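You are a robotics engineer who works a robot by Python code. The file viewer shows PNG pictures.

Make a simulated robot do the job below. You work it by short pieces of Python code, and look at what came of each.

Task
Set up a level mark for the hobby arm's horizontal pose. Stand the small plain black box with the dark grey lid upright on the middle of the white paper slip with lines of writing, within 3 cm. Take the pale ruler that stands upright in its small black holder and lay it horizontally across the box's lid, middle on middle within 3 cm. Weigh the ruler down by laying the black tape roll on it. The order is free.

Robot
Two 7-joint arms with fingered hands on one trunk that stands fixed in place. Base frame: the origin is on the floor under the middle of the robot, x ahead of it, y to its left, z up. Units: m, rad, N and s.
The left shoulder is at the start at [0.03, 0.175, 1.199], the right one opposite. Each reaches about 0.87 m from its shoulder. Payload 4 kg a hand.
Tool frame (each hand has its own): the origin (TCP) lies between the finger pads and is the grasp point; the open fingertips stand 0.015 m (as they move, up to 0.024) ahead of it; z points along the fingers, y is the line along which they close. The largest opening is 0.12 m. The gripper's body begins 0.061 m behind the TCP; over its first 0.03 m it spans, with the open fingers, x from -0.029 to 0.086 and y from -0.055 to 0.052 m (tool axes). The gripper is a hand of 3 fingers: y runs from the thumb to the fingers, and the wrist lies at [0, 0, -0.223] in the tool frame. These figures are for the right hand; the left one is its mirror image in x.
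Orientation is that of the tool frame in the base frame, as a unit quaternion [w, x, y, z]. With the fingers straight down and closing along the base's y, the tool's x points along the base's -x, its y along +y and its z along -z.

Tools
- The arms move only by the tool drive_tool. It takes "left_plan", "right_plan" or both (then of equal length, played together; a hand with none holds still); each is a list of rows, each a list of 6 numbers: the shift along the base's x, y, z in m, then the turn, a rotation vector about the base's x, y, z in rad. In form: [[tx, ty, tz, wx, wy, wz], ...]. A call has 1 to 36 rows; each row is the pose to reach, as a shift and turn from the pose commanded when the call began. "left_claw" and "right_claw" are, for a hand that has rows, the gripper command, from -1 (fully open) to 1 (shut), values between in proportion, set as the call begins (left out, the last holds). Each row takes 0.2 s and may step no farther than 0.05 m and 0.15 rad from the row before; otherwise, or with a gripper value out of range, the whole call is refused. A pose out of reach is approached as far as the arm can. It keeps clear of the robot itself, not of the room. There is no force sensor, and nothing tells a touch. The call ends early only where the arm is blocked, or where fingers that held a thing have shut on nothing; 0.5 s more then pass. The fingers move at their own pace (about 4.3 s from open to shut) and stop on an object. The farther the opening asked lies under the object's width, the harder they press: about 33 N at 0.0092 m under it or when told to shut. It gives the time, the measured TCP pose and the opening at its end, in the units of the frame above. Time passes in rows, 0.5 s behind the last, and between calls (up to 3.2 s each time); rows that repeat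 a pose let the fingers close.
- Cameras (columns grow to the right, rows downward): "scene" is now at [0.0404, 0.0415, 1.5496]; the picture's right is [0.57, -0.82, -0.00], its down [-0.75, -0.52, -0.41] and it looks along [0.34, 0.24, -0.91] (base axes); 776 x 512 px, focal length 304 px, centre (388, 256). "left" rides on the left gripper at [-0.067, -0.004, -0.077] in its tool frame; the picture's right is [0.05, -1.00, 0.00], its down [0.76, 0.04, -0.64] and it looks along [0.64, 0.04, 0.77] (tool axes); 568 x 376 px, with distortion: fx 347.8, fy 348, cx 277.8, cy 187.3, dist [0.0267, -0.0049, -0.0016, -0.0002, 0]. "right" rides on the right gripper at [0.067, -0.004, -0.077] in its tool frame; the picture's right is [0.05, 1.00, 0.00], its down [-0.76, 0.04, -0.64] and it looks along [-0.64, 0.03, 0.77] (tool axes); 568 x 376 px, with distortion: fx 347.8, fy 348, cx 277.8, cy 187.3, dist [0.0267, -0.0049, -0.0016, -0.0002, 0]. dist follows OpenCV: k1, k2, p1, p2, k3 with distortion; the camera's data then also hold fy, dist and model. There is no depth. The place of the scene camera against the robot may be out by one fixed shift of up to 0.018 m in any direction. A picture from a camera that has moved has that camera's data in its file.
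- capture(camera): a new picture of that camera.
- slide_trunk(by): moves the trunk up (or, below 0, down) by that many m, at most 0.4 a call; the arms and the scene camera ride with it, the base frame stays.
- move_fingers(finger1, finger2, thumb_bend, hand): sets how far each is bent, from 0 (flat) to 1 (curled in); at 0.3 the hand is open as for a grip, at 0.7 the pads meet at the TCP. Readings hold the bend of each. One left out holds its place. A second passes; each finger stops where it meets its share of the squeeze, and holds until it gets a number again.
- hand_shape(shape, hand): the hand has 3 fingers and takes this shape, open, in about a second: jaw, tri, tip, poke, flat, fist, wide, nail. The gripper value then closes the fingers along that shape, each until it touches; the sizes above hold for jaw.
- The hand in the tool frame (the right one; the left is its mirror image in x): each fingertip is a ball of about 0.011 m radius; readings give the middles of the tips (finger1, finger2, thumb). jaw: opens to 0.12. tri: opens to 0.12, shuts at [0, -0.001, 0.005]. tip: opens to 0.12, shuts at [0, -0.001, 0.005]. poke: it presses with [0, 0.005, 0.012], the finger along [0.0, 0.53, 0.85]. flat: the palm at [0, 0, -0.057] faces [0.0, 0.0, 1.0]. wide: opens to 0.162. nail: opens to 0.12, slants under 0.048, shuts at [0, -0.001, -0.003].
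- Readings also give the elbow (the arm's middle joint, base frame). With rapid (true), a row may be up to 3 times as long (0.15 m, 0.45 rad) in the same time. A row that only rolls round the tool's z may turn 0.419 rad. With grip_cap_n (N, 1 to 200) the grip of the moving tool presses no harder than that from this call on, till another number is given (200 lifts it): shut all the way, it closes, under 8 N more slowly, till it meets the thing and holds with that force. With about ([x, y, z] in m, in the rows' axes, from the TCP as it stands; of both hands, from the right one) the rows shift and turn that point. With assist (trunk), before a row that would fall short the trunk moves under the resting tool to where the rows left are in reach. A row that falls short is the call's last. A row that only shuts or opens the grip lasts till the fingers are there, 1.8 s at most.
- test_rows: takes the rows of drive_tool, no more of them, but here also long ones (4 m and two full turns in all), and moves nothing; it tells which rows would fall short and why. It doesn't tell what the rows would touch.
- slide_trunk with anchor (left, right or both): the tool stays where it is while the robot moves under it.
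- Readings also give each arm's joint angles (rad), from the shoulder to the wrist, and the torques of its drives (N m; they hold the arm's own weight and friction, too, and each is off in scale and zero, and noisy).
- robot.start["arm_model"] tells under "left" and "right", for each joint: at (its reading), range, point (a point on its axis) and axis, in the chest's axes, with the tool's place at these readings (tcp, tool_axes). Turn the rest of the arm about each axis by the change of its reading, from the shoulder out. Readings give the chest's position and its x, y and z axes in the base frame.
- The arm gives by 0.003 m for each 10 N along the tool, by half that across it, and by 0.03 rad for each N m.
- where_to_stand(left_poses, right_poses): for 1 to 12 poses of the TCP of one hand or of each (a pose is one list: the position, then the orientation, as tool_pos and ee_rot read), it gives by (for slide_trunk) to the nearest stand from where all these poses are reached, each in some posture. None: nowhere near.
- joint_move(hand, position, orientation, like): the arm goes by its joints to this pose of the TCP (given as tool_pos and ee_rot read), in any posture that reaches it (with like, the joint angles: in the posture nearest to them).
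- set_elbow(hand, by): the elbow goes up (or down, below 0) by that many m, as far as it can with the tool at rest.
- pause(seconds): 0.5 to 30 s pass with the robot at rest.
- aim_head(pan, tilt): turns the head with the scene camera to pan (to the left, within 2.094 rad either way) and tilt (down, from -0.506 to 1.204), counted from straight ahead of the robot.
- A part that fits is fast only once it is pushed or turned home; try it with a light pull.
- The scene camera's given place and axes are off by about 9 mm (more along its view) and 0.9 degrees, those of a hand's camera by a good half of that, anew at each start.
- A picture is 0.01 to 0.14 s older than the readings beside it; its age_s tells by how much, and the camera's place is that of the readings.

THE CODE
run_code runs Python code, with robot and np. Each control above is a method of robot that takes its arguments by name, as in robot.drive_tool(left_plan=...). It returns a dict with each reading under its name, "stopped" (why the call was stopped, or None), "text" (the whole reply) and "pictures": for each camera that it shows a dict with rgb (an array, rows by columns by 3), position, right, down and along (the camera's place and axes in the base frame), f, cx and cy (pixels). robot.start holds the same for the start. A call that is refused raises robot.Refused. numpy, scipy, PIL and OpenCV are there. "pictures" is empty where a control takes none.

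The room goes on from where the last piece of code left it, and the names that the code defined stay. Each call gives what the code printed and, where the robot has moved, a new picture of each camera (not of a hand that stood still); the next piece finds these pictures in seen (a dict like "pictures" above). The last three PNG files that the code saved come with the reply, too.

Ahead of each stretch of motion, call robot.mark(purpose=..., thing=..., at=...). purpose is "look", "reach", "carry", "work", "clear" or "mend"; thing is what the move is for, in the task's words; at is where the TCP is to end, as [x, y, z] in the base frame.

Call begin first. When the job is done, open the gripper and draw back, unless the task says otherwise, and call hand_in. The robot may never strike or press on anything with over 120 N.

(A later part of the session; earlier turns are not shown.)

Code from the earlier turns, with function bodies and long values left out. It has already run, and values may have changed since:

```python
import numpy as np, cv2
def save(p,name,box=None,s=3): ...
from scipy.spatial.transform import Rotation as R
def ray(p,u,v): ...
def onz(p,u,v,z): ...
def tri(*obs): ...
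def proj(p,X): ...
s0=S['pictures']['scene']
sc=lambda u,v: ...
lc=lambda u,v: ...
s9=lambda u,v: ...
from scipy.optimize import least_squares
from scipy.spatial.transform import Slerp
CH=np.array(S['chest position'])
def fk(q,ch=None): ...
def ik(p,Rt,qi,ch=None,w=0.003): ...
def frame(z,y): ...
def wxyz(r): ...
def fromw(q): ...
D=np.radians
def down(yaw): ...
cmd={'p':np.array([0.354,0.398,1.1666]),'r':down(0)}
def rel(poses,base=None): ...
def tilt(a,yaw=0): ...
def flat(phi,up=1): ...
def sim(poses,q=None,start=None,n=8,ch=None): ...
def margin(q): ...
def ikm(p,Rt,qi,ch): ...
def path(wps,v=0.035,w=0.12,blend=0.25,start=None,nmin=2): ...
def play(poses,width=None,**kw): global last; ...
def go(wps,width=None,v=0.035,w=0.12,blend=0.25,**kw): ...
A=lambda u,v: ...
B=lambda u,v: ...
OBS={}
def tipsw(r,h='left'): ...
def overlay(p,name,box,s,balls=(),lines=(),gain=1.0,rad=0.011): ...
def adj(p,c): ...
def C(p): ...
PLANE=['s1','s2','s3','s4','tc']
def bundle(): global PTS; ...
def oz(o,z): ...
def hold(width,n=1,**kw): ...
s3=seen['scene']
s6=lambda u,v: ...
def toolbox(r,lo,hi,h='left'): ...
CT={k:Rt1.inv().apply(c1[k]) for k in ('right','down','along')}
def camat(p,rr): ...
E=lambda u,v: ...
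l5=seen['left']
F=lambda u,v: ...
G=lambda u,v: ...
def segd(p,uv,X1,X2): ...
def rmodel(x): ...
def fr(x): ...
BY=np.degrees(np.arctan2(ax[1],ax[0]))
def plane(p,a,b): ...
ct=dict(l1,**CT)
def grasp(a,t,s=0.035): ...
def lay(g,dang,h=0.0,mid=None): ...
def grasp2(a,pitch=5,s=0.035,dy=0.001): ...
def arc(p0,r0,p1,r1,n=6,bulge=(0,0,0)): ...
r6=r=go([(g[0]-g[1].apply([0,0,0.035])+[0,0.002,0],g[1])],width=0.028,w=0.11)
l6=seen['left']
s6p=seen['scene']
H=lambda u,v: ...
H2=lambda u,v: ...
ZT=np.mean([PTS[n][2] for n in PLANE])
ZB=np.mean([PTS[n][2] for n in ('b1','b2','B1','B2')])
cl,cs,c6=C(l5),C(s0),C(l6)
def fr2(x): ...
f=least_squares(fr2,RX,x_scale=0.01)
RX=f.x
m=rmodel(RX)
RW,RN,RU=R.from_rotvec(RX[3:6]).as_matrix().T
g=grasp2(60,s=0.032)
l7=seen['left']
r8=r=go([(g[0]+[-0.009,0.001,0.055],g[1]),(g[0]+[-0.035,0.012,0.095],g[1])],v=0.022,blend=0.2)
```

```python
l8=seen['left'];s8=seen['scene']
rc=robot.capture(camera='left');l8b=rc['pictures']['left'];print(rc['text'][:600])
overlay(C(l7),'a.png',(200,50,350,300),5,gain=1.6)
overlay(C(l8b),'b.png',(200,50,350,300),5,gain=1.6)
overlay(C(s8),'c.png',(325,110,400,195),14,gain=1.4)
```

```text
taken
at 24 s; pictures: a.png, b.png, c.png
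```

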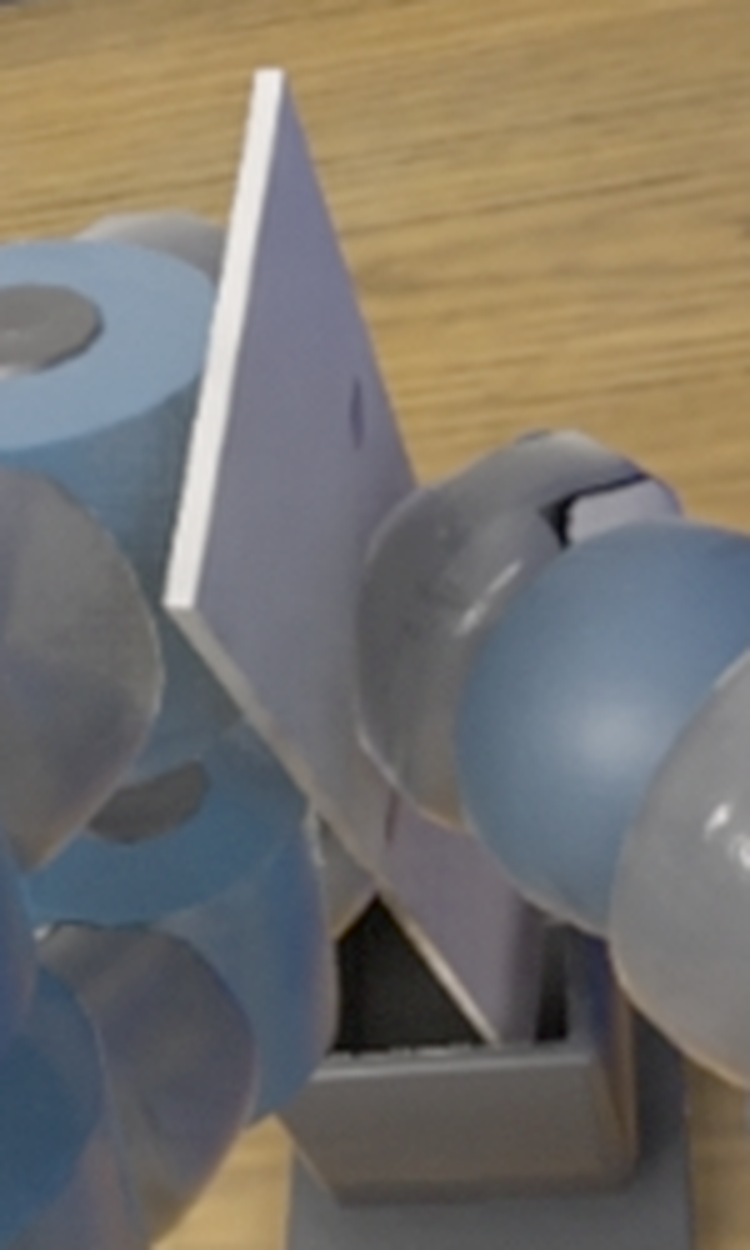

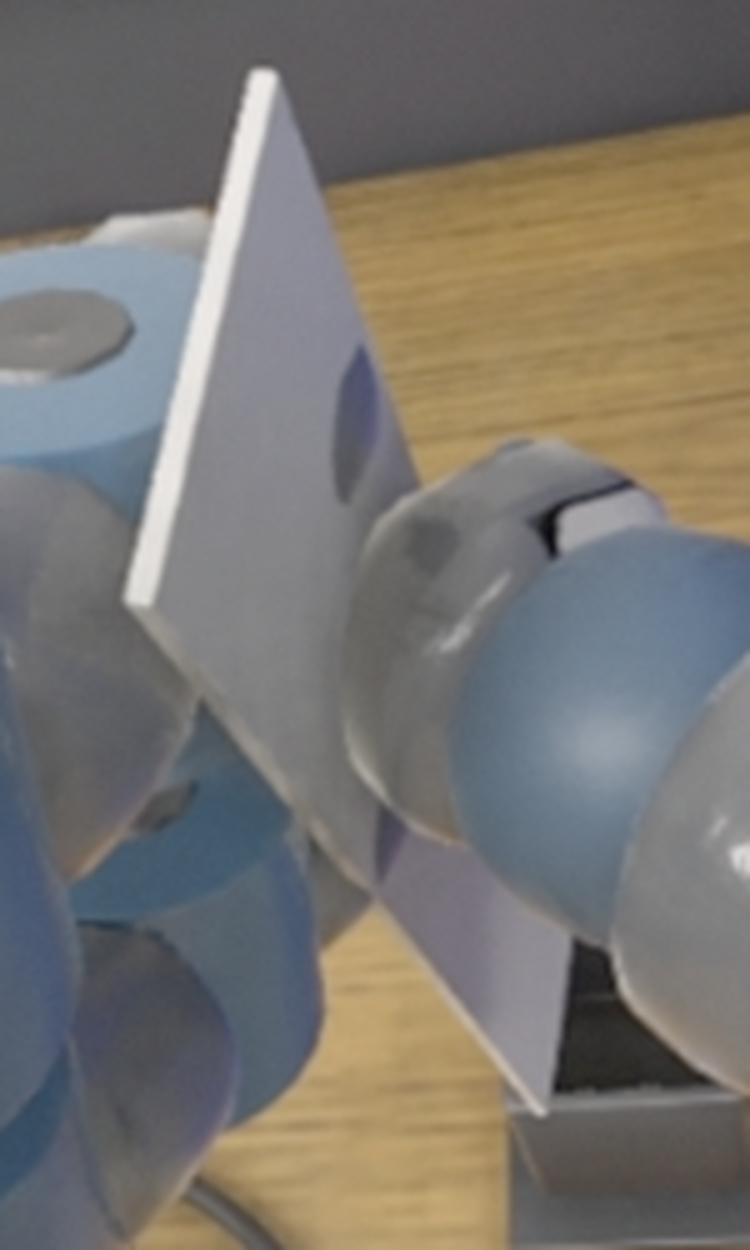

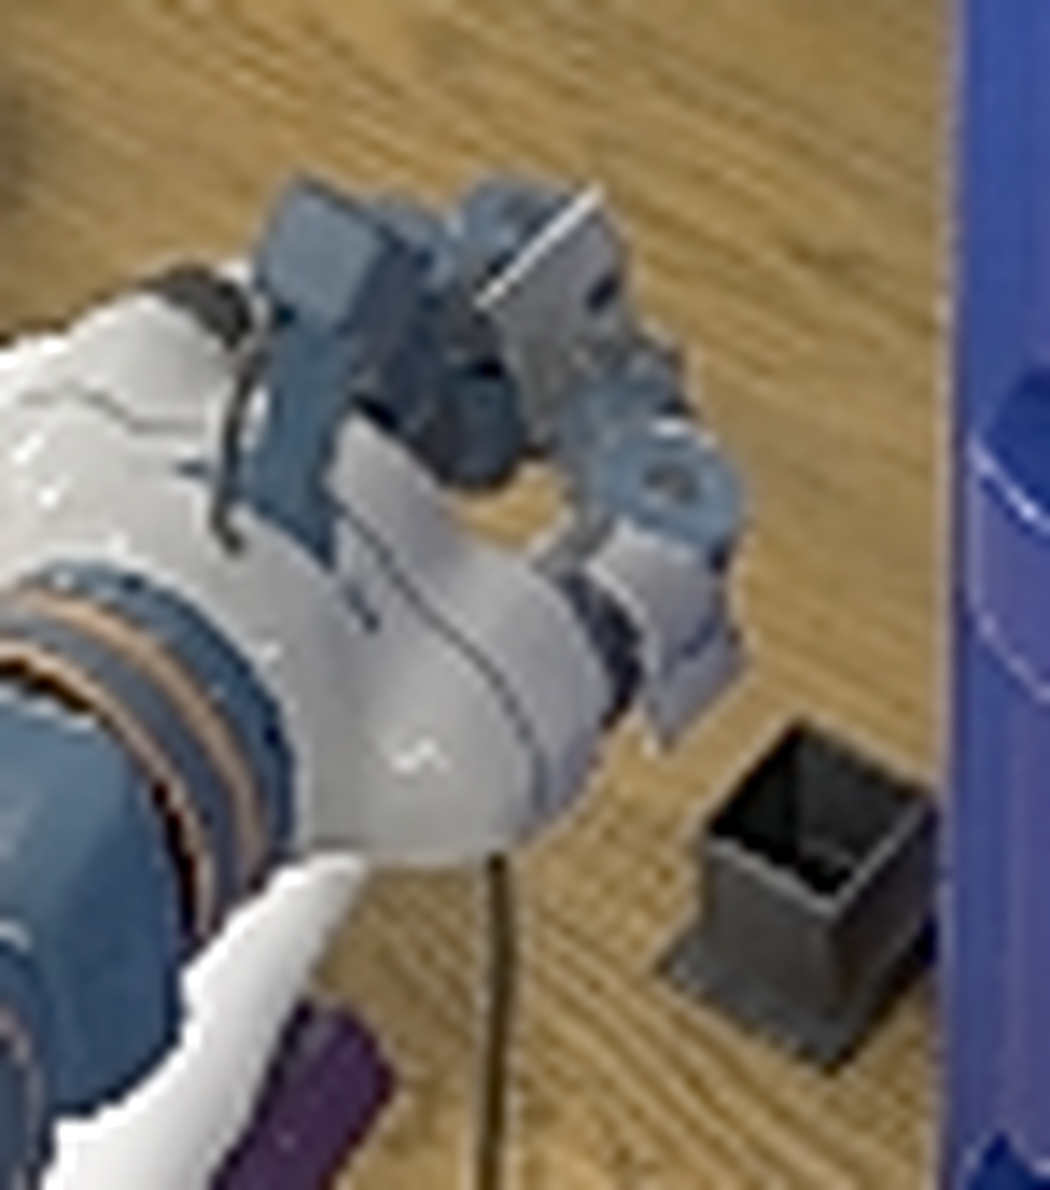

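```python
J=lambda u,v:np.array((200+u/5-.5,50+v/5-.5));K_=lambda u,v:np.array((325+u/14-.5,110+v/14-.5))
c8,cs8=C(l8b),C(s8)
def fr3(x):
    m=rmodel(x);res=[];o=x[9:11]
    for k,a in [((-1,0,0),(139,603)),((1,0,0),(263,68)),((-1,0,1),(542,1115))]: res+=list((proj(c8,m(*k))-J(*a))/.5)
    res+=[segd(c8,J(572,945),m(-1,-1,1),m(1,-1,1))/.5,segd(c8,J(420,482),m(1,-1,0),m(1,-1,1))/.5]
    for k,a in [((-1,0,0),(478,302)),((1,0,0),(598,188)),((-1,0,1),(668,750)),((1,0,1),(745,665))]: res+=list((proj(cs8,m(*k))+o-K_(*a))/.7)
    res+=[(x[6]-0.026)/0.0004,(x[7]-0.166)/0.003,(x[8]-0.0015)/0.0001,o[0]/0.8,o[1]/0.8]
    return res
x0=np.r_[RX,0,0];x0[:3]+=[-0.035,0.012,0.095]
f=least_squares(fr3,x0,x_scale=0.01);X8=f.x;print(X8,f.fun.round(1),np.sqrt(np.diag(np.linalg.inv(f.jac.T@f.jac))))
Rt=fromw(r8['left_ee_rot']);pt=np.array(r8['left_tool_pos'])
Rin=Rt.inv()*R.from_rotvec(X8[3:6]);m8=rmodel(X8);midin=Rt.inv().apply(m8(0,0,.5)-pt)
print('in hand w,n,u',Rin.as_matrix().T,'mid',midin,'tcp in ruler',Rin.inv().apply(-midin),'tips',Rin.inv().apply(np.array(r8['left_fingertips'])-midin))
BOXC=[oz(E(*a),ZB) for a in [(686,1152),(1018,1030),(492,52),(55,290)]];BC=np.mean(BOXC,0);print(BC)
def lay2(dang,h=0.0):
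    u=-np.array([np.cos(D(dang)),np.sin(D(dang)),0]);rr=frame(u,[0,0,1])*Rin.inv()
    return BC+[0,0,0.00075+h]-rr.apply(midin),rr
l=lay2(BY+90);print(l[0],l[1].as_matrix().T)
for v in ([0,0,-.223],[0,-0.055,-0.061],[0,-0.055,-0.091],[0,-0.04,-0.11],[0,-0.06,-0.03],[0,-0.045,-0.18],[-0.086,-0.02,-0.09],[0.05,0,-0.07]): print(v,l[0]+l[1].apply(v))
print(ikm(l[0],l[1],np.array([0.8,1.1,0.1,1.8,1.3,-1.7,0.5]),CH))
print(robot.test_rows(left_plan=rel([lay2(BY+90,0.04),l]))['text'])
```

```text
[ 0.4578  0.4092  1.0232  0.0715 -0.2743 -0.1938  0.0259  0.1662  0.0015
  0.1074 -0.695 ] [-0.   0.  -0.4  0.1  0.1  0.   0.4  0.8  0.7 -0.2 -0.3  0.4 -0.9  0.5
  0.3  0.1 -0.1  0.1 -0.2  0.1 -0.9] [0.0009 0.0003 0.0007 0.0028 0.0031 0.0056 0.0004 0.0026 0.0001 0.3431
 0.3451]
in hand w,n,u [[-0.4992 -0.1911  0.8452]
 [ 0.0196  0.9726  0.2315]
 [-0.8663  0.1321 -0.4818]] mid [ 0.044  -0.007   0.0259] tcp in ruler [-0.0013 -0.0001  0.0516] tips [[ 0.0108  0.0092  0.0625]
 [-0.0055  0.0087  0.0356]
 [ 0.0025 -0.0083  0.0491]]
[0.0637 0.4369 0.8486]
[0.1145 0.4279 0.8492] [[-0.9315 -0.3632  0.0196]
 [ 0.1018 -0.2088  0.9726]
 [-0.3492  0.908   0.2315]]
[0, 0, -0.223] [0.1924 0.2254 0.7976]
[0, -0.055, -0.061] [0.1302 0.384  0.7816]
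[0, -0.055, -0.091] [0.1407 0.3568 0.7747]
[0, -0.04, -0.11] [0.1488 0.3364 0.7849]
[0, -0.06, -0.03] [0.1189 0.4132 0.7839]
[0, -0.045, -0.18] [0.1728 0.2739 0.7638]
[-0.086, -0.02, -0.09] [0.224  0.3816 0.8073]
[0.05, 0, -0.07] [0.0924 0.3462 0.834 ]
(array([ 0.2951,  1.7631, -0.3952,  1.8817,  1.8135, -1.6365,  0.5565]), np.float64(2.5502844146166133e-05))
left hand would fall short: row 1 (row 1: joint 4 at its end (1 is at the shoulder); short by 0.253 m and 1.536 rad; another posture of the arm reaches the last pose; with assist the robot looks for a place from which the rows are in reach)
left fingertips at the last pose, as now bent (base frame): [[0.126, 0.438, 0.858], [0.098, 0.426, 0.858], [0.112, 0.432, 0.84]]
at 24 s; pictures: scene
```

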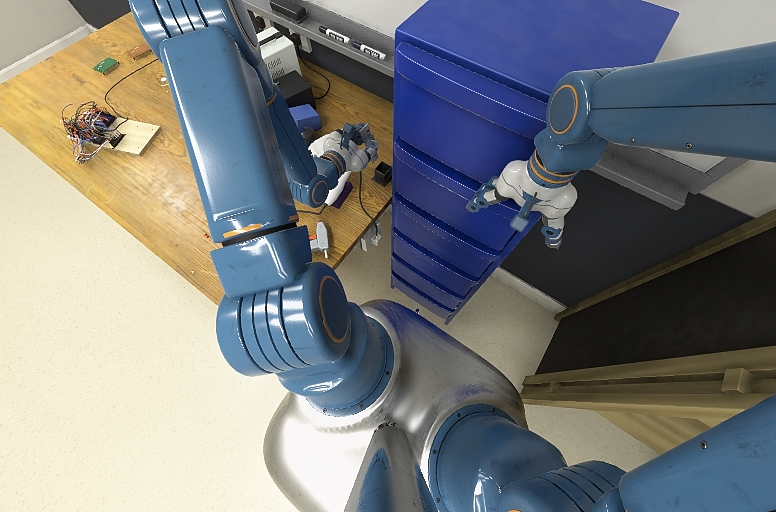

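```python
footin=midin-Rin.apply([0,0,X8[7]/2]);SH=np.array([0.03,0.175,1.199])
pre=lay2(BY+90,0.025)
sl=Slerp([0,1],R.concatenate([cmd['r'],pre[1]]))
n=21;sp=np.ones(n);sp[0]=.5;sp[1]=.85;sp[-1]=.3;sp[-2]=.6;sp[-3]=.85;ss=np.minimum(np.cumsum(sp)/sp.sum(),1)
ps=[(cmd['p']+(pre[0]-cmd['p'])*s+np.array([0.02,0.035,0.0])*4*s*(1-s)+np.array([0,0,0.03])*6.75*s**4*(1-s),sl(s)) for s in ss]
for p,rr in ps:
    w=p+rr.apply([0,0,-.223]);print(p,'foot',p+rr.apply(footin),'wrist',w,np.linalg.norm(w-SH).round(3))
print(robot.test_rows(left_plan=rel(ps+[l]))['text'])
```

```text
[0.4584 0.4142 0.9891] foot [0.4924 0.4255 0.8593] wrist [0.244  0.3868 1.0439] 0.339
[0.446  0.4206 0.9839] foot [0.4723 0.441  0.8534] wrist [0.2369 0.3761 1.0475] 0.326
[0.431  0.4275 0.9777] foot [0.4476 0.4579 0.8476] wrist [0.2302 0.3627 1.05  ] 0.312
[0.4155 0.4335 0.9717] foot [0.4217 0.4731 0.8431] wrist [0.2251 0.3487 1.0509] 0.3
[0.3997 0.4388 0.9657] foot [0.3949 0.4866 0.8399] wrist [0.2214 0.3345 1.0499] 0.29
[0.3833 0.4434 0.96  ] foot [0.3672 0.4982 0.8381] wrist [0.219  0.3203 1.0472] 0.283
[0.3666 0.4471 0.9546] foot [0.3388 0.5079 0.8377] wrist [0.2177 0.3064 1.0426] 0.277
[0.3494 0.4501 0.9495] foot [0.3099 0.5156 0.8387] wrist [0.2173 0.2929 1.0364] 0.275
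[0.3318 0.4524 0.9448] foot [0.2807 0.5212 0.8409] wrist [0.2175 0.2801 1.0285] 0.274
[0.3137 0.4538 0.9404] foot [0.2512 0.5247 0.8444] wrist [0.2181 0.2683 1.0189] 0.277
[0.2952 0.4545 0.9363] foot [0.2218 0.526  0.8488] wrist [0.2189 0.2575 1.0076] 0.281
[0.2762 0.4545 0.9323] foot [0.1924 0.5251 0.8542] wrist [0.2196 0.248  0.9948] 0.288
[0.2568 0.4536 0.9284] foot [0.1632 0.5221 0.86  ] wrist [0.2199 0.2399 0.9802] 0.297
[0.237  0.452  0.9243] foot [0.1344 0.5169 0.866 ] wrist [0.2196 0.2333 0.9639] 0.308
[0.2168 0.4497 0.9196] foot [0.1062 0.5097 0.8716] wrist [0.2183 0.2282 0.9456] 0.32
[0.196  0.4465 0.914 ] foot [0.0785 0.5004 0.8765] wrist [0.2159 0.2247 0.9251] 0.335
[0.1749 0.4426 0.9069] foot [0.0515 0.4893 0.8798] wrist [0.2121 0.2228 0.9022] 0.351
[0.1533 0.4379 0.8977] foot [0.0253 0.4763 0.8808] wrist [0.2066 0.2225 0.8764] 0.371
[0.1346 0.4334 0.8877] foot [0.0037 0.4639 0.8792] wrist [0.2005 0.2234 0.8518] 0.39
[0.1213 0.4298 0.8791] foot [-0.0111  0.4544  0.8764] wrist [0.1953 0.2246 0.8327] 0.405
[0.1145 0.4279 0.8742] foot [-0.0184  0.4494  0.8743] wrist [0.1924 0.2254 0.8226] 0.413
every row is in reach
left fingertips at the last pose, as now bent (base frame): [[0.126, 0.438, 0.858], [0.098, 0.426, 0.858], [0.112, 0.432, 0.84]]
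at 24 s; pictures: scene
```

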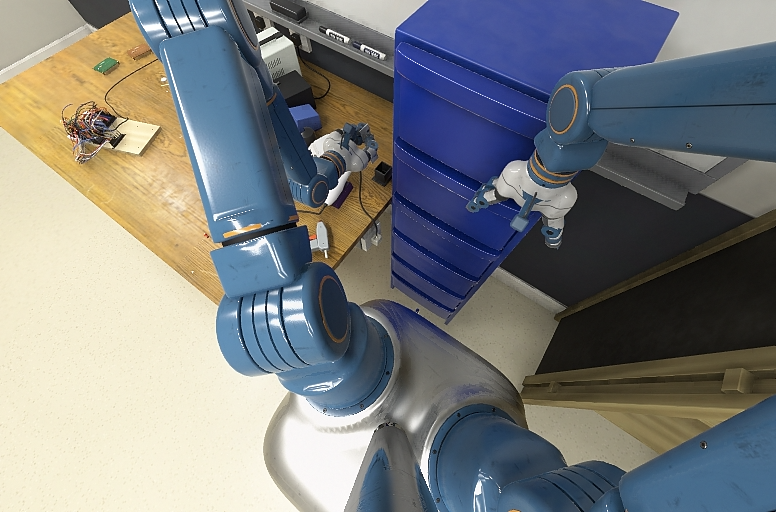

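```python
print('iron body end',tri((cs,*s9(442,345)[1:]),(C(l8),228,324)))
ps=[(cmd['p']+(pre[0]-cmd['p'])*s+np.array([0.03,0.04,0.0])*4*s*(1-s)+np.array([0,0,0.03])*6.75*s**4*(1-s)+np.array([0,0,0.028])*12.2*s*(1-s)**4,sl(s)) for s in ss]
for p,rr in ps:
    w=p+rr.apply([0,0,-.223]);print(p,'foot',p+rr.apply(footin),'wrist',w,np.linalg.norm(w-SH).round(3))
print(robot.test_rows(left_plan=rel(ps+[l]))['text'])
```

```text
iron body end (array([0.4732, 0.4901, 0.8127]), [0.0031, 0.0031])
[0.4594 0.4147 0.9971] foot [0.4934 0.4261 0.8673] wrist [0.245  0.3873 1.052 ] 0.336
[0.4486 0.4219 1.0019] foot [0.475  0.4423 0.8714] wrist [0.2396 0.3774 1.0655] 0.32
[0.4353 0.4296 1.0026] foot [0.4519 0.46   0.8724] wrist [0.2345 0.3648 1.0749] 0.305
[0.4213 0.4364 0.9994] foot [0.4275 0.476  0.8708] wrist [0.2309 0.3516 1.0786] 0.293
[0.4067 0.4424 0.9934] foot [0.4019 0.4901 0.8676] wrist [0.2285 0.3381 1.0776] 0.284
[0.3914 0.4474 0.9857] foot [0.3752 0.5023 0.8638] wrist [0.2271 0.3244 1.0729] 0.278
[0.3755 0.4516 0.9772] foot [0.3477 0.5124 0.8603] wrist [0.2266 0.3108 1.0652] 0.274
[0.3589 0.4549 0.9684] foot [0.3194 0.5204 0.8575] wrist [0.2268 0.2976 1.0552] 0.273
[0.3416 0.4573 0.9598] foot [0.2905 0.5261 0.8559] wrist [0.2274 0.285  1.0434] 0.274
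[0.3237 0.4588 0.9517] foot [0.2612 0.5297 0.8557] wrist [0.2281 0.2733 1.0302] 0.278
[0.3051 0.4595 0.9444] foot [0.2317 0.5309 0.857 ] wrist [0.2289 0.2625 1.0158] 0.284
[0.2859 0.4593 0.9378] foot [0.202  0.5299 0.8597] wrist [0.2293 0.2528 1.0003] 0.292
[0.266  0.4582 0.9319] foot [0.1723 0.5267 0.8634] wrist [0.2291 0.2445 0.9837] 0.301
[0.2454 0.4562 0.9263] foot [0.1428 0.5211 0.8679] wrist [0.228  0.2375 0.9658] 0.312
[0.2242 0.4534 0.9206] foot [0.1136 0.5134 0.8726] wrist [0.2258 0.2319 0.9466] 0.325
[0.2024 0.4497 0.9144] foot [0.0848 0.5036 0.8769] wrist [0.2222 0.2278 0.9255] 0.338
[0.1798 0.4451 0.907 ] foot [0.0565 0.4917 0.8799] wrist [0.217  0.2253 0.9023] 0.354
[0.1567 0.4396 0.8977] foot [0.0287 0.4779 0.8808] wrist [0.2099 0.2241 0.8764] 0.373
[0.1364 0.4343 0.8877] foot [0.0055 0.4648 0.8792] wrist [0.2023 0.2242 0.8518] 0.391
[0.1219 0.4301 0.8791] foot [-0.0105  0.4547  0.8764] wrist [0.1959 0.2249 0.8327] 0.405
[0.1145 0.4279 0.8742] foot [-0.0184  0.4494  0.8743] wrist [0.1924 0.2254 0.8226] 0.413
every row is in reach
left fingertips at the last pose, as now bent (base frame): [[0.126, 0.438, 0.858], [0.098, 0.426, 0.858], [0.112, 0.432, 0.84]]
at 24 s; pictures: scene
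```

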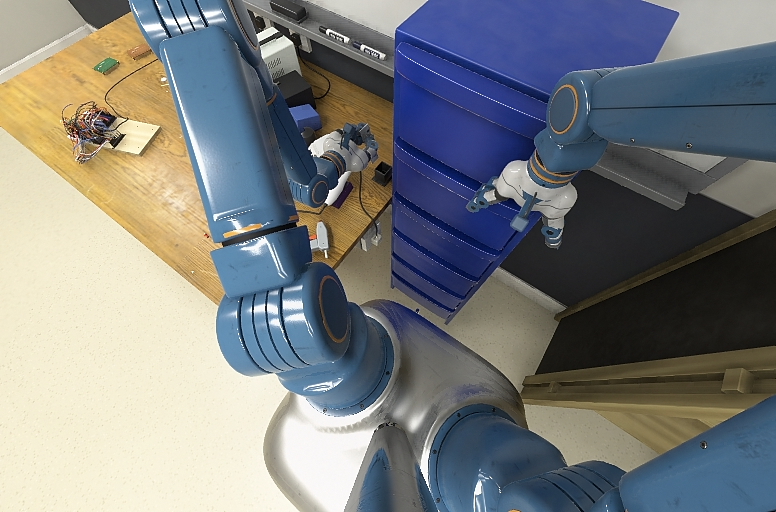

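```python
q=sim(ps+[l],r8['left_joint angles'],n=1)
q=np.array(r8['left_joint angles'])
for p,rr in ps[::2]+[l]:
    q,e=ikm(p,rr,q,CH);print(q.round(2),fk(q)[2][3])
```

```text
[0.4594 0.4147 0.9971] q [ 0.72  0.71 -0.16  2.27 -0.67 -1.31  1.2 ] err 0.0000 elbow [0.211 0.408 1.358] wrist [0.245 0.387 1.052]
[0.4486 0.4219 1.0019] q [ 0.69  0.67 -0.18  2.33 -0.57 -1.29  1.12] err 0.0000 elbow [0.207 0.401 1.372] wrist [0.24  0.377 1.065]
[0.4353 0.4296 1.0026] q [ 0.65  0.64 -0.19  2.38 -0.43 -1.29  1.04] err 0.0000 elbow [0.207 0.393 1.381] wrist [0.235 0.365 1.075]
[0.4213 0.4364 0.9994] q [ 0.61  0.63 -0.21  2.42 -0.3  -1.31  0.95] err 0.0000 elbow [0.211 0.387 1.385] wrist [0.231 0.352 1.078]
[0.4067 0.4424 0.9934] q [ 0.58  0.65 -0.21  2.46 -0.16 -1.35  0.87] err 0.0000 elbow [0.218 0.382 1.383] wrist [0.229 0.338 1.077]
[0.3914 0.4474 0.9857] q [ 0.55  0.68 -0.22  2.48 -0.02 -1.4   0.8 ] err 0.0000 elbow [0.229 0.378 1.377] wrist [0.227 0.324 1.073]
[0.3755 0.4516 0.9772] q [ 0.52  0.72 -0.22  2.49  0.12 -1.46  0.74] err 0.0000 elbow [0.241 0.374 1.367] wrist [0.227 0.311 1.065]
[0.3589 0.4549 0.9684] q [ 0.5   0.78 -0.21  2.49  0.26 -1.52  0.7 ] err 0.0000 elbow [0.254 0.37  1.355] wrist [0.227 0.298 1.055]
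[0.3416 0.4573 0.9598] q [ 0.48  0.84 -0.2   2.49  0.4  -1.59  0.67] err 0.0000 elbow [0.268 0.365 1.339] wrist [0.228 0.285 1.043]
[0.3237 0.4588 0.9517] q [ 0.47  0.9  -0.18  2.48  0.53 -1.65  0.65] err 0.0000 elbow [0.28  0.361 1.322] wrist [0.228 0.274 1.03 ]
[0.3051 0.4595 0.9444] q [ 0.46  0.96 -0.16  2.46  0.67 -1.7   0.63] err 0.0000 elbow [0.291 0.358 1.303] wrist [0.229 0.263 1.016]
[0.2859 0.4593 0.9378] q [ 0.46  1.03 -0.15  2.43  0.79 -1.76  0.62] err 0.0000 elbow [0.3   0.355 1.283] wrist [0.229 0.253 1.   ]
[0.266  0.4582 0.9319] q [ 0.47  1.1  -0.13  2.4   0.92 -1.81  0.62] err 0.0000 elbow [0.308 0.352 1.263] wrist [0.229 0.245 0.983]
[0.2454 0.4562 0.9263] q [ 0.48  1.16 -0.12  2.36  1.03 -1.85  0.62] err 0.0000 elbow [0.313 0.351 1.241] wrist [0.228 0.238 0.966]
[0.2242 0.4534 0.9206] q [ 0.49  1.23 -0.11  2.31  1.14 -1.9   0.62] err 0.0000 elbow [0.316 0.35  1.218] wrist [0.226 0.232 0.946]
[0.2024 0.4497 0.9144] q [ 0.52  1.3  -0.11  2.26  1.25 -1.94  0.62] err 0.0000 elbow [0.316 0.35  1.194] wrist [0.222 0.228 0.925]
[0.1798 0.4451 0.907 ] q [ 0.54  1.37 -0.11  2.2   1.35 -1.97  0.63] err 0.0000 elbow [0.314 0.35  1.168] wrist [0.217 0.226 0.902]
[0.1567 0.4396 0.8977] q [ 0.57  1.45 -0.11  2.14  1.44 -2.    0.64] err 0.0000 elbow [0.31  0.35  1.141] wrist [0.21  0.225 0.876]
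[0.1364 0.4343 0.8877] q [ 0.58  1.52 -0.14  2.07  1.52 -2.    0.64] err 0.0000 elbow [0.307 0.345 1.116] wrist [0.202 0.225 0.852]
[0.1219 0.4301 0.8791] q [ 0.6   1.58 -0.15  2.01  1.58 -2.    0.64] err 0.0000 elbow [0.303 0.342 1.098] wrist [0.196 0.225 0.833]
[0.1145 0.4279 0.8742] q [ 0.61  1.61 -0.16  1.98  1.6  -2.    0.64] err 0.0000 elbow [0.3   0.341 1.089] wrist [0.192 0.226 0.823]
[0.1145 0.4279 0.8492] q [ 0.62  1.67 -0.17  1.88  1.59 -1.99  0.6 ] err 0.0000 elbow [0.294 0.335 1.068] wrist [0.192 0.226 0.798]
[ 0.72  0.71 -0.16  2.27 -0.67 -1.31  1.19] [0.2105 0.4081 1.3584]
[ 0.65  0.64 -0.19  2.38 -0.43 -1.29  1.03] [0.207  0.3936 1.3813]
[ 0.58  0.65 -0.21  2.46 -0.16 -1.34  0.87] [0.2178 0.3829 1.3831]
[ 0.53  0.72 -0.21  2.49  0.12 -1.46  0.74] [0.2401 0.375  1.3672]
[ 0.31  0.87 -0.37  2.49  0.43 -1.53  0.8 ] [0.2904 0.3302 1.3426]
[ 0.14  1.06 -0.47  2.46  0.76 -1.5   0.87] [0.3311 0.2762 1.3071]
[ 0.08  1.21 -0.48  2.4   1.05 -1.48  0.84] [0.3512 0.2438 1.2675]
[ 0.07  1.35 -0.46  2.31  1.33 -1.46  0.77] [0.361  0.2244 1.2244]
[ 0.08  1.5  -0.45  2.2   1.58 -1.47  0.69] [0.3626 0.2125 1.1747]
[ 0.17  1.64 -0.43  2.07  1.76 -1.54  0.61] [0.353  0.2231 1.1217]
[ 0.24  1.71 -0.41  1.98  1.83 -1.59  0.57] [0.3429 0.2328 1.0926]
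[ 0.29  1.77 -0.4   1.88  1.82 -1.63  0.55] [0.3339 0.2393 1.0722]
at 24 s; pictures: none, as the robot has not moved
```

```python
def onx(p,u,v,x):
    o,d=ray(p,u,v);return o+d*(x-o[0])/d[0]
Ls=[[[x,y,z] for y in (0.31,0.0)] for x,z in ((0.452,1.245),(0.42,1.245),(0.40,1.245))]
overlay(C(s3),'a.png',(380,0,600,250),4.5,lines=Ls,gain=1.5)
overlay(C(s6p),'b.png',(180,10,340,170),6,[np.array(r6['left_elbow'])],rad=0.05)
print(r6['left_elbow'],[onx(cs,370+u/4.4,10+v/4.4,0.452) for u,v in [(135,142),(440,267),(128,558),(440,735)]])
```

```text
[0.2414, 0.4238, 1.2588] [array([0.452 , 0.3099, 1.2501]), array([0.452 , 0.1877, 1.2526]), array([0.452 , 0.3049, 1.059 ]), array([0.452 , 0.131 , 1.0508])]
at 24 s; pictures: a.png, b.png
```

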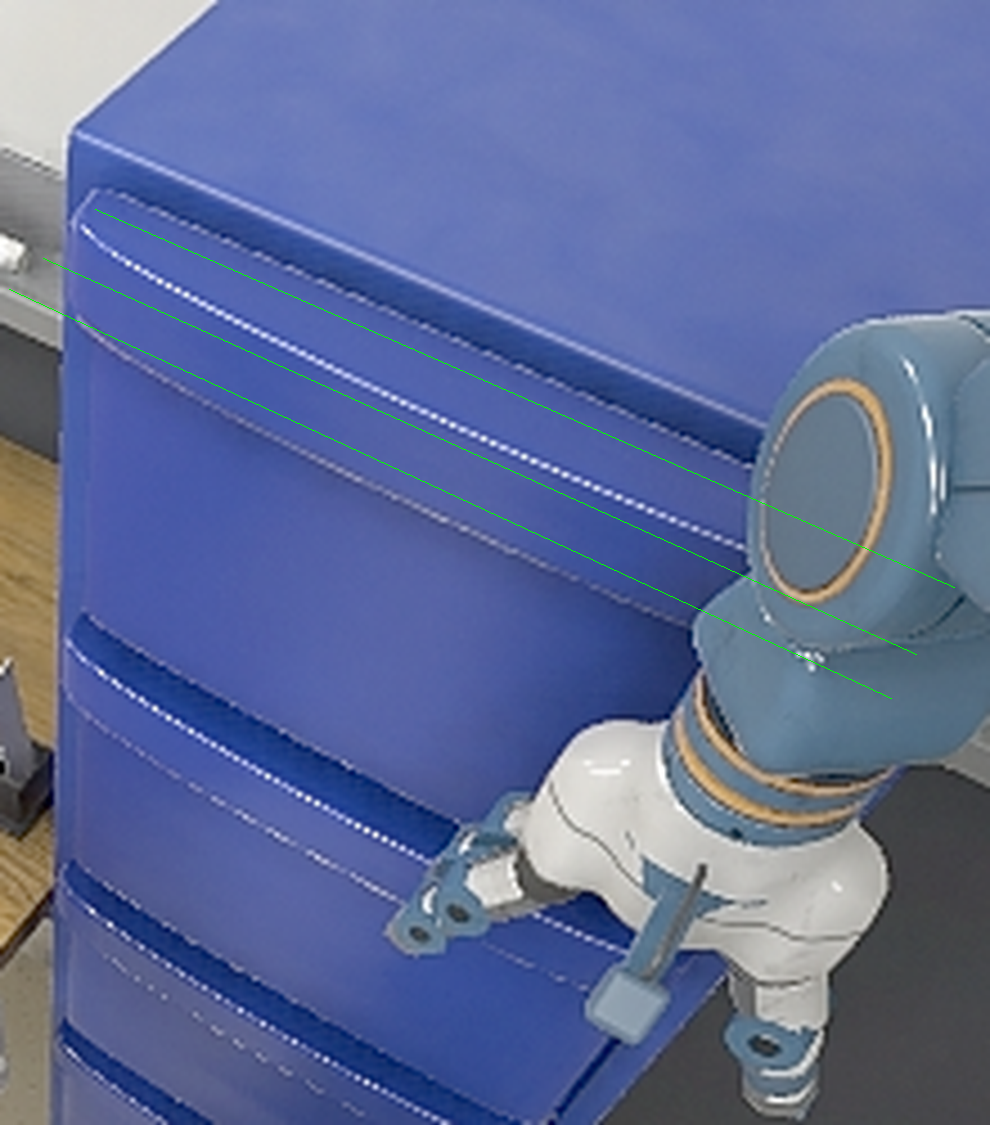

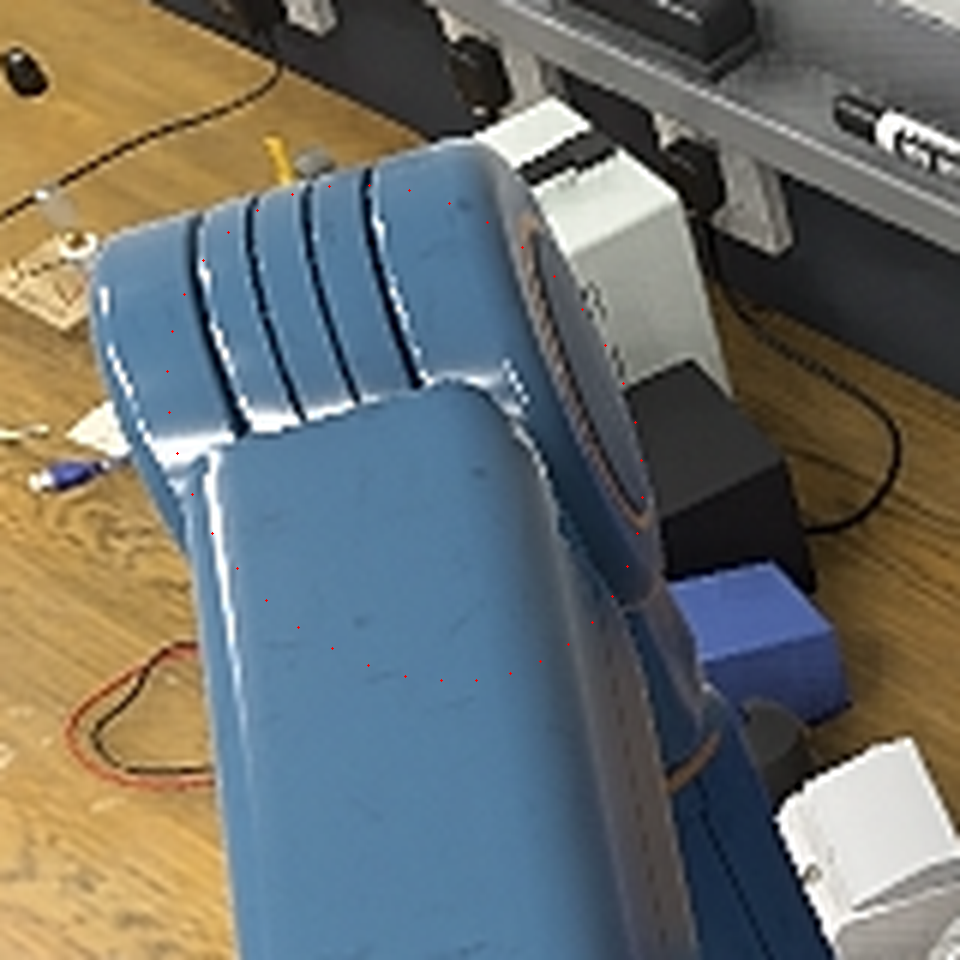

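```python
P0=cmd['p'].copy()
def cpose(s): return (P0+(pre[0]-P0)*s+np.array([0.03,0.04,0.0])*4*s*(1-s)+np.array([0,0,0.03])*6.75*s**4*(1-s)+np.array([0,0,0.028])*12.2*s*(1-s)**4,sl(min(s,1)))
def ease(a,b,n):
    sp=np.ones(n);sp[0]=.5;sp[1]=.85;sp[-1]=.4;sp[-2]=.8
    return a+(b-a)*np.cumsum(sp)/sp.sum()
robot.mark(purpose='carry',thing='pale ruler',at=[float(v) for v in l[0]])
r9=r=play([cpose(s) for s in ease(0,0.62,13)])
print(r['left_elbow'],r['left_fingertips'],r['left_bend'])
```

```text
rows 13 stopped None t 27.3 pos [0.276, 0.459, 0.9348] cmd [0.2762 0.4589 0.9348] roterr [-0.001   0.0018  0.0019] w 0.0007 q [0.436, 1.063, -0.159, 2.414, 0.871, -1.765, 0.634] chest [0.0004, 0.0001, 1.199]
[0.3075, 0.3472, 1.2769] [[-0.0153, 0.0082, 0.0071], [0.0158, 0.0068, 0.0061], [-0.0002, -0.0112, 0.0026]] [0.66, 0.72, 0.72]
at 27 s; pictures: scene, left
```

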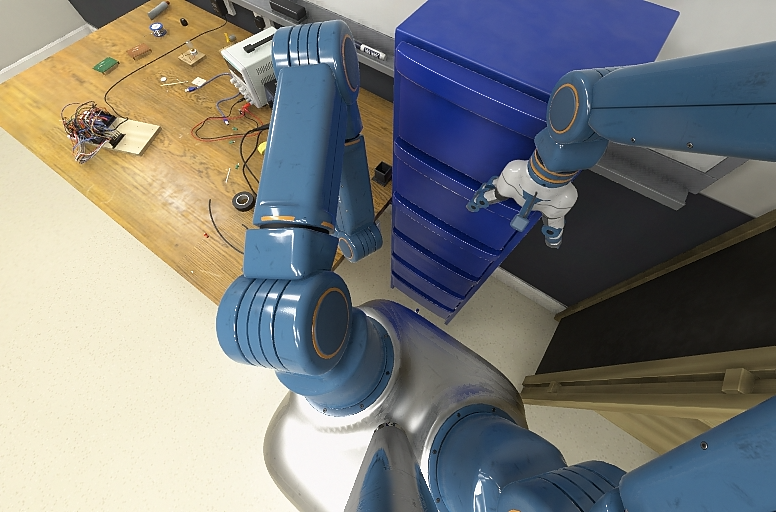

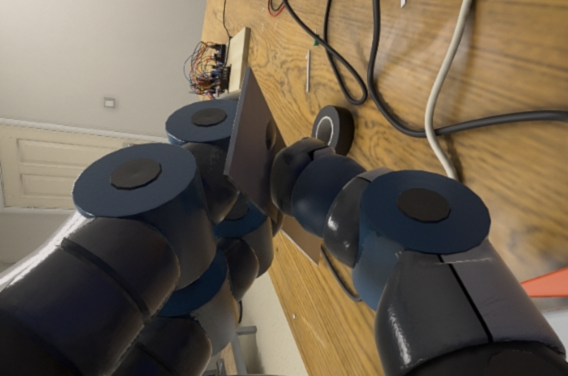

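```python
l9=seen['left'];s9p=seen['scene']
ps=[(cpose(s)[0]+[0,0,0.005*(s-0.62)/0.38],cpose(s)[1]) for s in ease(0.62,1,10)]
t=robot.test_rows(left_plan=rel(ps+[l]));print(t['text'])
if t['text'].startswith('every'):
    r10=r=play(ps)
    print(r['left_elbow'],r['left_fingertips'],r['left_bend'])
```

```text
every row is in reach
left fingertips at the last pose, as now bent (base frame): [[0.126, 0.438, 0.858], [0.098, 0.426, 0.857], [0.112, 0.432, 0.839]]
rows 10 stopped None t 29.7 pos [0.1122, 0.4268, 0.8799] cmd [0.1145 0.4279 0.8792] roterr [-0.0045  0.0049  0.0006] w 0.0007 q [0.349, 1.658, -0.335, 2.002, 1.761, -1.721, 0.613] chest [0.0003, -0.0, 1.1985]
[0.3354, 0.2679, 1.098] [[-0.0153, 0.0082, 0.0071], [0.0158, 0.0068, 0.0061], [-0.0002, -0.0112, 0.0026]] [0.66, 0.72, 0.72]
at 30 s; pictures: scene, left
```

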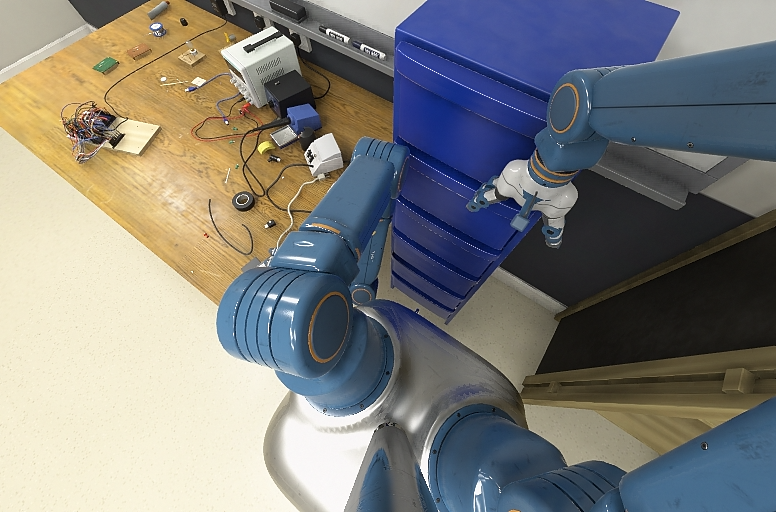

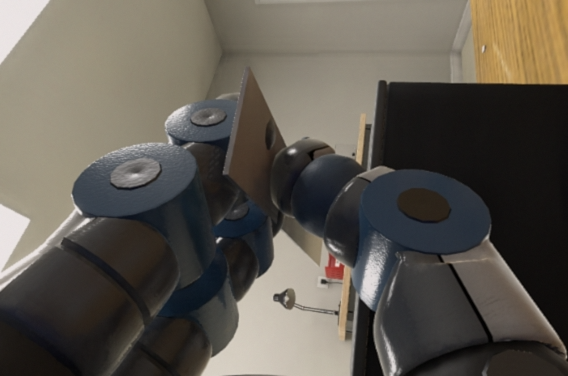

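```python
l10=seen['left'];s10=seen['scene']
def rulerlines(r):
    Rt=fromw(r['left_ee_rot']);pt=np.array(r['left_tool_pos'])
    return [[pt+Rt.apply(midin+Rin.apply([a*X8[6]/2,-0.00075,c*X8[7]/2])) for a,c in [(-1,1),(1,1),(1,-1),(-1,-1),(-1,1)]]]
overlay(C(l10),'a.png',(200,50,420,376),4,lines=rulerlines(r10)+[BOXC+BOXC[:1]],gain=1.8)
overlay(C(l10),'b.png',(200,50,350,300),5,gain=1.5)
```

```text
at 30 s; pictures: a.png, b.png
```

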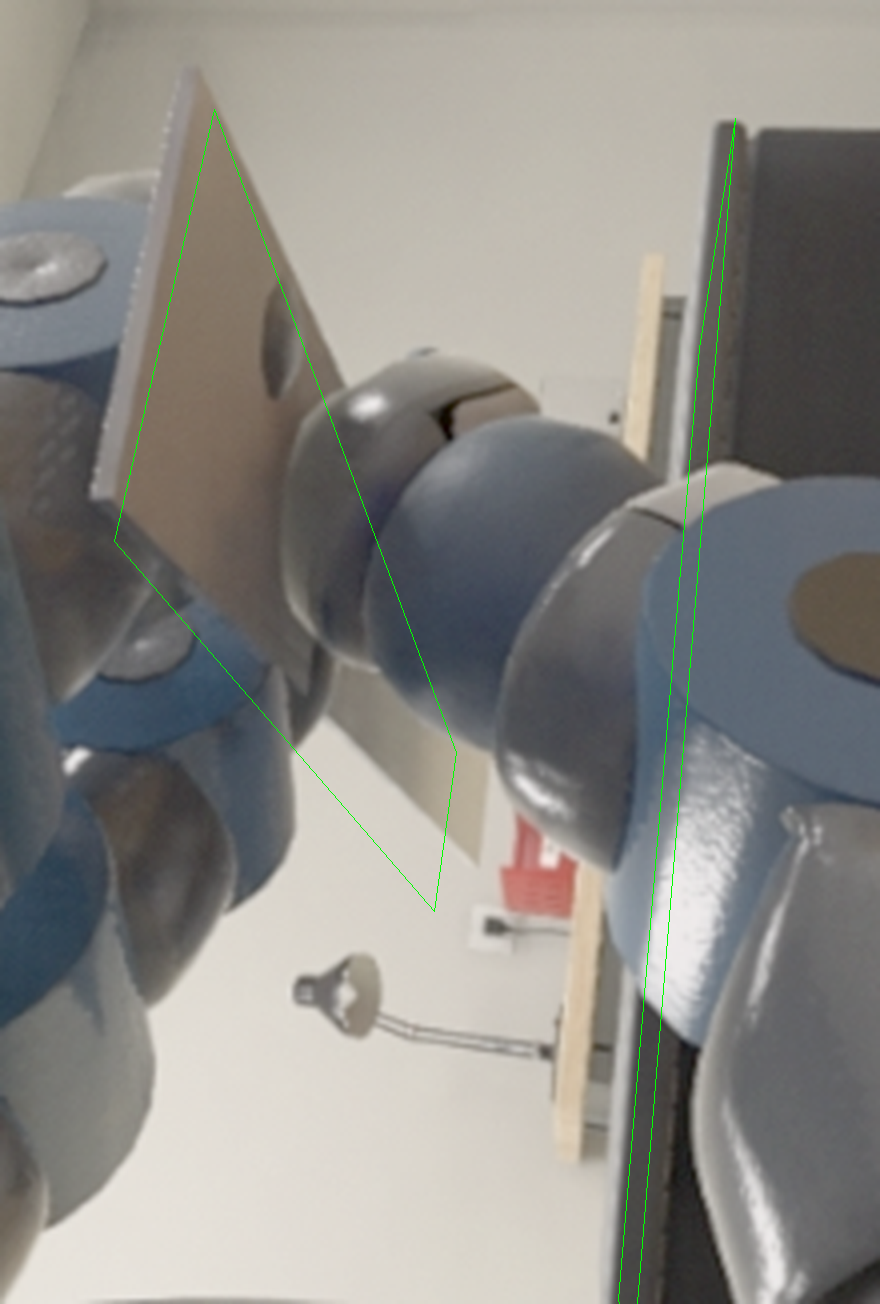

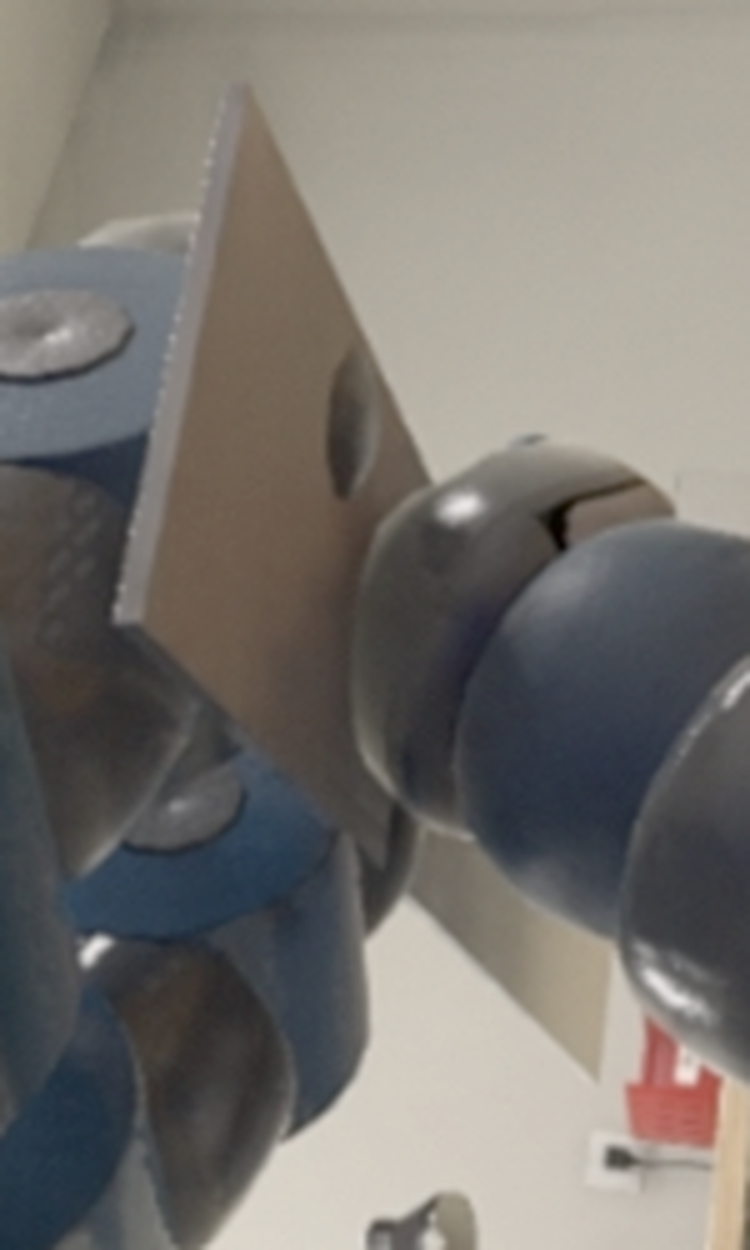

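```python
def toolfrom(c):
    M=np.c_[c['right'],c['down'],c['along']];Mt=np.c_[CT['right'],CT['down'],CT['along']]
    rr=R.from_matrix(M@Mt.T);return c['position']-rr.apply(CT['position']),rr
def fitin(pic,pts,edges):
    c=C(pic);pt,Rt=toolfrom(c)
    def ff(x):
        m=rmodel(np.r_[x,X8[6:9]]);res=[]
        for k,a in pts: res+=list((proj(c,m(*k))-J(*a))/.5)
        for k1,k2,a in edges: res.append(segd(c,J(*a),m(*k1),m(*k2))/.5)
        return res
    x0=np.r_[pt+Rt.apply(midin+Rin.apply([0,0,X8[7]/2])),(Rt*Rin).as_rotvec()]
    f=least_squares(ff,x0,x_scale=0.01);m=rmodel(np.r_[f.x,X8[6:9]]);Rr=R.from_rotvec(f.x[3:])
    print('res',f.fun.round(1),'tool',pt,'axes',Rr.as_matrix().T,'mid',m(0,0,.5),'ends',m(0,0,0),m(0,0,1))
    return Rt.inv().apply(m(0,0,.5)-pt),Rt.inv()*Rr
print(toolfrom(C(l8b))[0],r8['left_tool_pos'])
mi,Ri=fitin(l10,[((-1,0,0),(126,624)),((1,0,0),(238,86)),((-1,0,1),(595,1082))],[((-1,-1,1),(1,-1,1),(611,945)),((1,-1,0),(1,-1,1),(431,480))])
print(midin,mi,Ri.as_matrix().T)
c10=C(l10)
nb=np.array([np.sin(D(BY)),-np.cos(D(BY)),0])
for u,v in [(718,121),(700,400),(640,1100),(622,1300)]:
    o,d=ray(c10,200+u/4-.5,50+v/4-.5);print('lid edge',o+d*((BOXC[2]-o)@nb)/(d@nb))
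print(BOXC[2],c10['position'])
```

```text
[0.4625 0.4107 0.9905] [0.4653, 0.4107, 0.9926]
res [ 0.3  0.  -0.6  0.1 -1.1  0.1 -0.9  0.7] tool [0.1121 0.4263 0.8788] axes [[ 0.1834  0.9829  0.0126]
 [-0.0375 -0.0058  0.9993]
 [ 0.9823 -0.1838  0.0358]] mid [0.0623 0.4409 0.8778] ends [0.1439 0.4257 0.8807] [-0.0194  0.4562  0.8748]
[ 0.044  -0.007   0.0259] [ 0.041  -0.0091  0.0305] [[-0.5288 -0.1727  0.831 ]
 [ 0.0553  0.97    0.2368]
 [-0.8469  0.1712 -0.5034]]
lid edge [0.0949 0.4883 0.8502]
lid edge [0.0903 0.4579 0.8496]
lid edge [0.0811 0.3976 0.8496]
lid edge [0.079  0.3837 0.8497]
[0.095  0.4886 0.8486] [0.1999 0.3802 0.8537]
at 30 s; pictures: none, as the robot has not moved
```

```python
midin,Rin=mi,Ri;BC[2]=ZB=0.8497
pt,Rt=toolfrom(c10);l=lay2(BY+90)
tp=cmd['p']+(l[0]-pt);tr=l[1]*Rt.inv()*cmd['r'];print(tp,l[0],[tp+tr.apply(v) for v in ([0,-0.055,-0.091],[-0.086,-0.02,-0.09])])
robot.mark(purpose='carry',thing='pale ruler',at=[float(v) for v in tp])
ps=path([(tp+[0,0,0.005],tr)],v=0.012)+[(tp+[0,0,0.002],tr),(tp,tr)]
r11=r=play(ps)
print(r['left_elbow'],r['left_fingertips'],r['left_bend'])
```

```text
[0.1164 0.4256 0.8502] [0.114  0.424  0.8497] [array([0.1422, 0.3549, 0.7751]), array([0.2258, 0.3827, 0.8044])]
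rows 6 stopped None t 31.2 pos [0.1167, 0.4242, 0.8503] cmd [0.1164 0.4256 0.8502] roterr [ 0.0055  0.0009 -0.0017] w 0.0007 q [0.375, 1.723, -0.332, 1.869, 1.78, -1.735, 0.522] chest [0.0003, -0.0001, 1.1985]
[0.3258, 0.2671, 1.0746] [[-0.0153, 0.0082, 0.0071], [0.0158, 0.0068, 0.0061], [-0.0002, -0.0112, 0.0026]] [0.66, 0.67, 0.72]
at 31 s; pictures: scene, left
```

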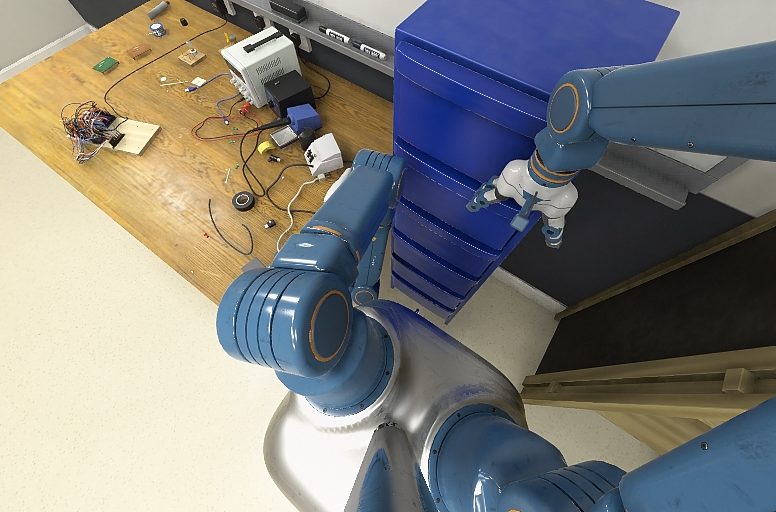

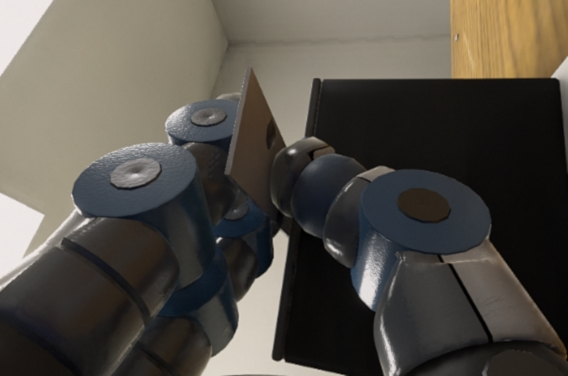

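```python
l11=seen['left'];c11=C(l11)
overlay(c11,'b.png',(200,50,350,300),5,gain=2.2)
for u,v in [(314,78),(272,358)]:
    o,d=ray(c11,u,v);print('lid edge',o+d*((BOXC[2]-o)@nb)/(d@nb))
pt,Rt=toolfrom(c11);print('mid if unchanged',pt+Rt.apply(midin),(Rt*Rin).as_matrix().T)
```

```text
lid edge [0.0948 0.4873 0.8476]
lid edge [0.0785 0.3803 0.8479]
mid if unchanged [0.0652 0.4374 0.8498] [[ 0.15    0.9887  0.0076]
 [-0.0047 -0.0069  1.    ]
 [ 0.9887 -0.15    0.0036]]
at 31 s; pictures: b.png
```

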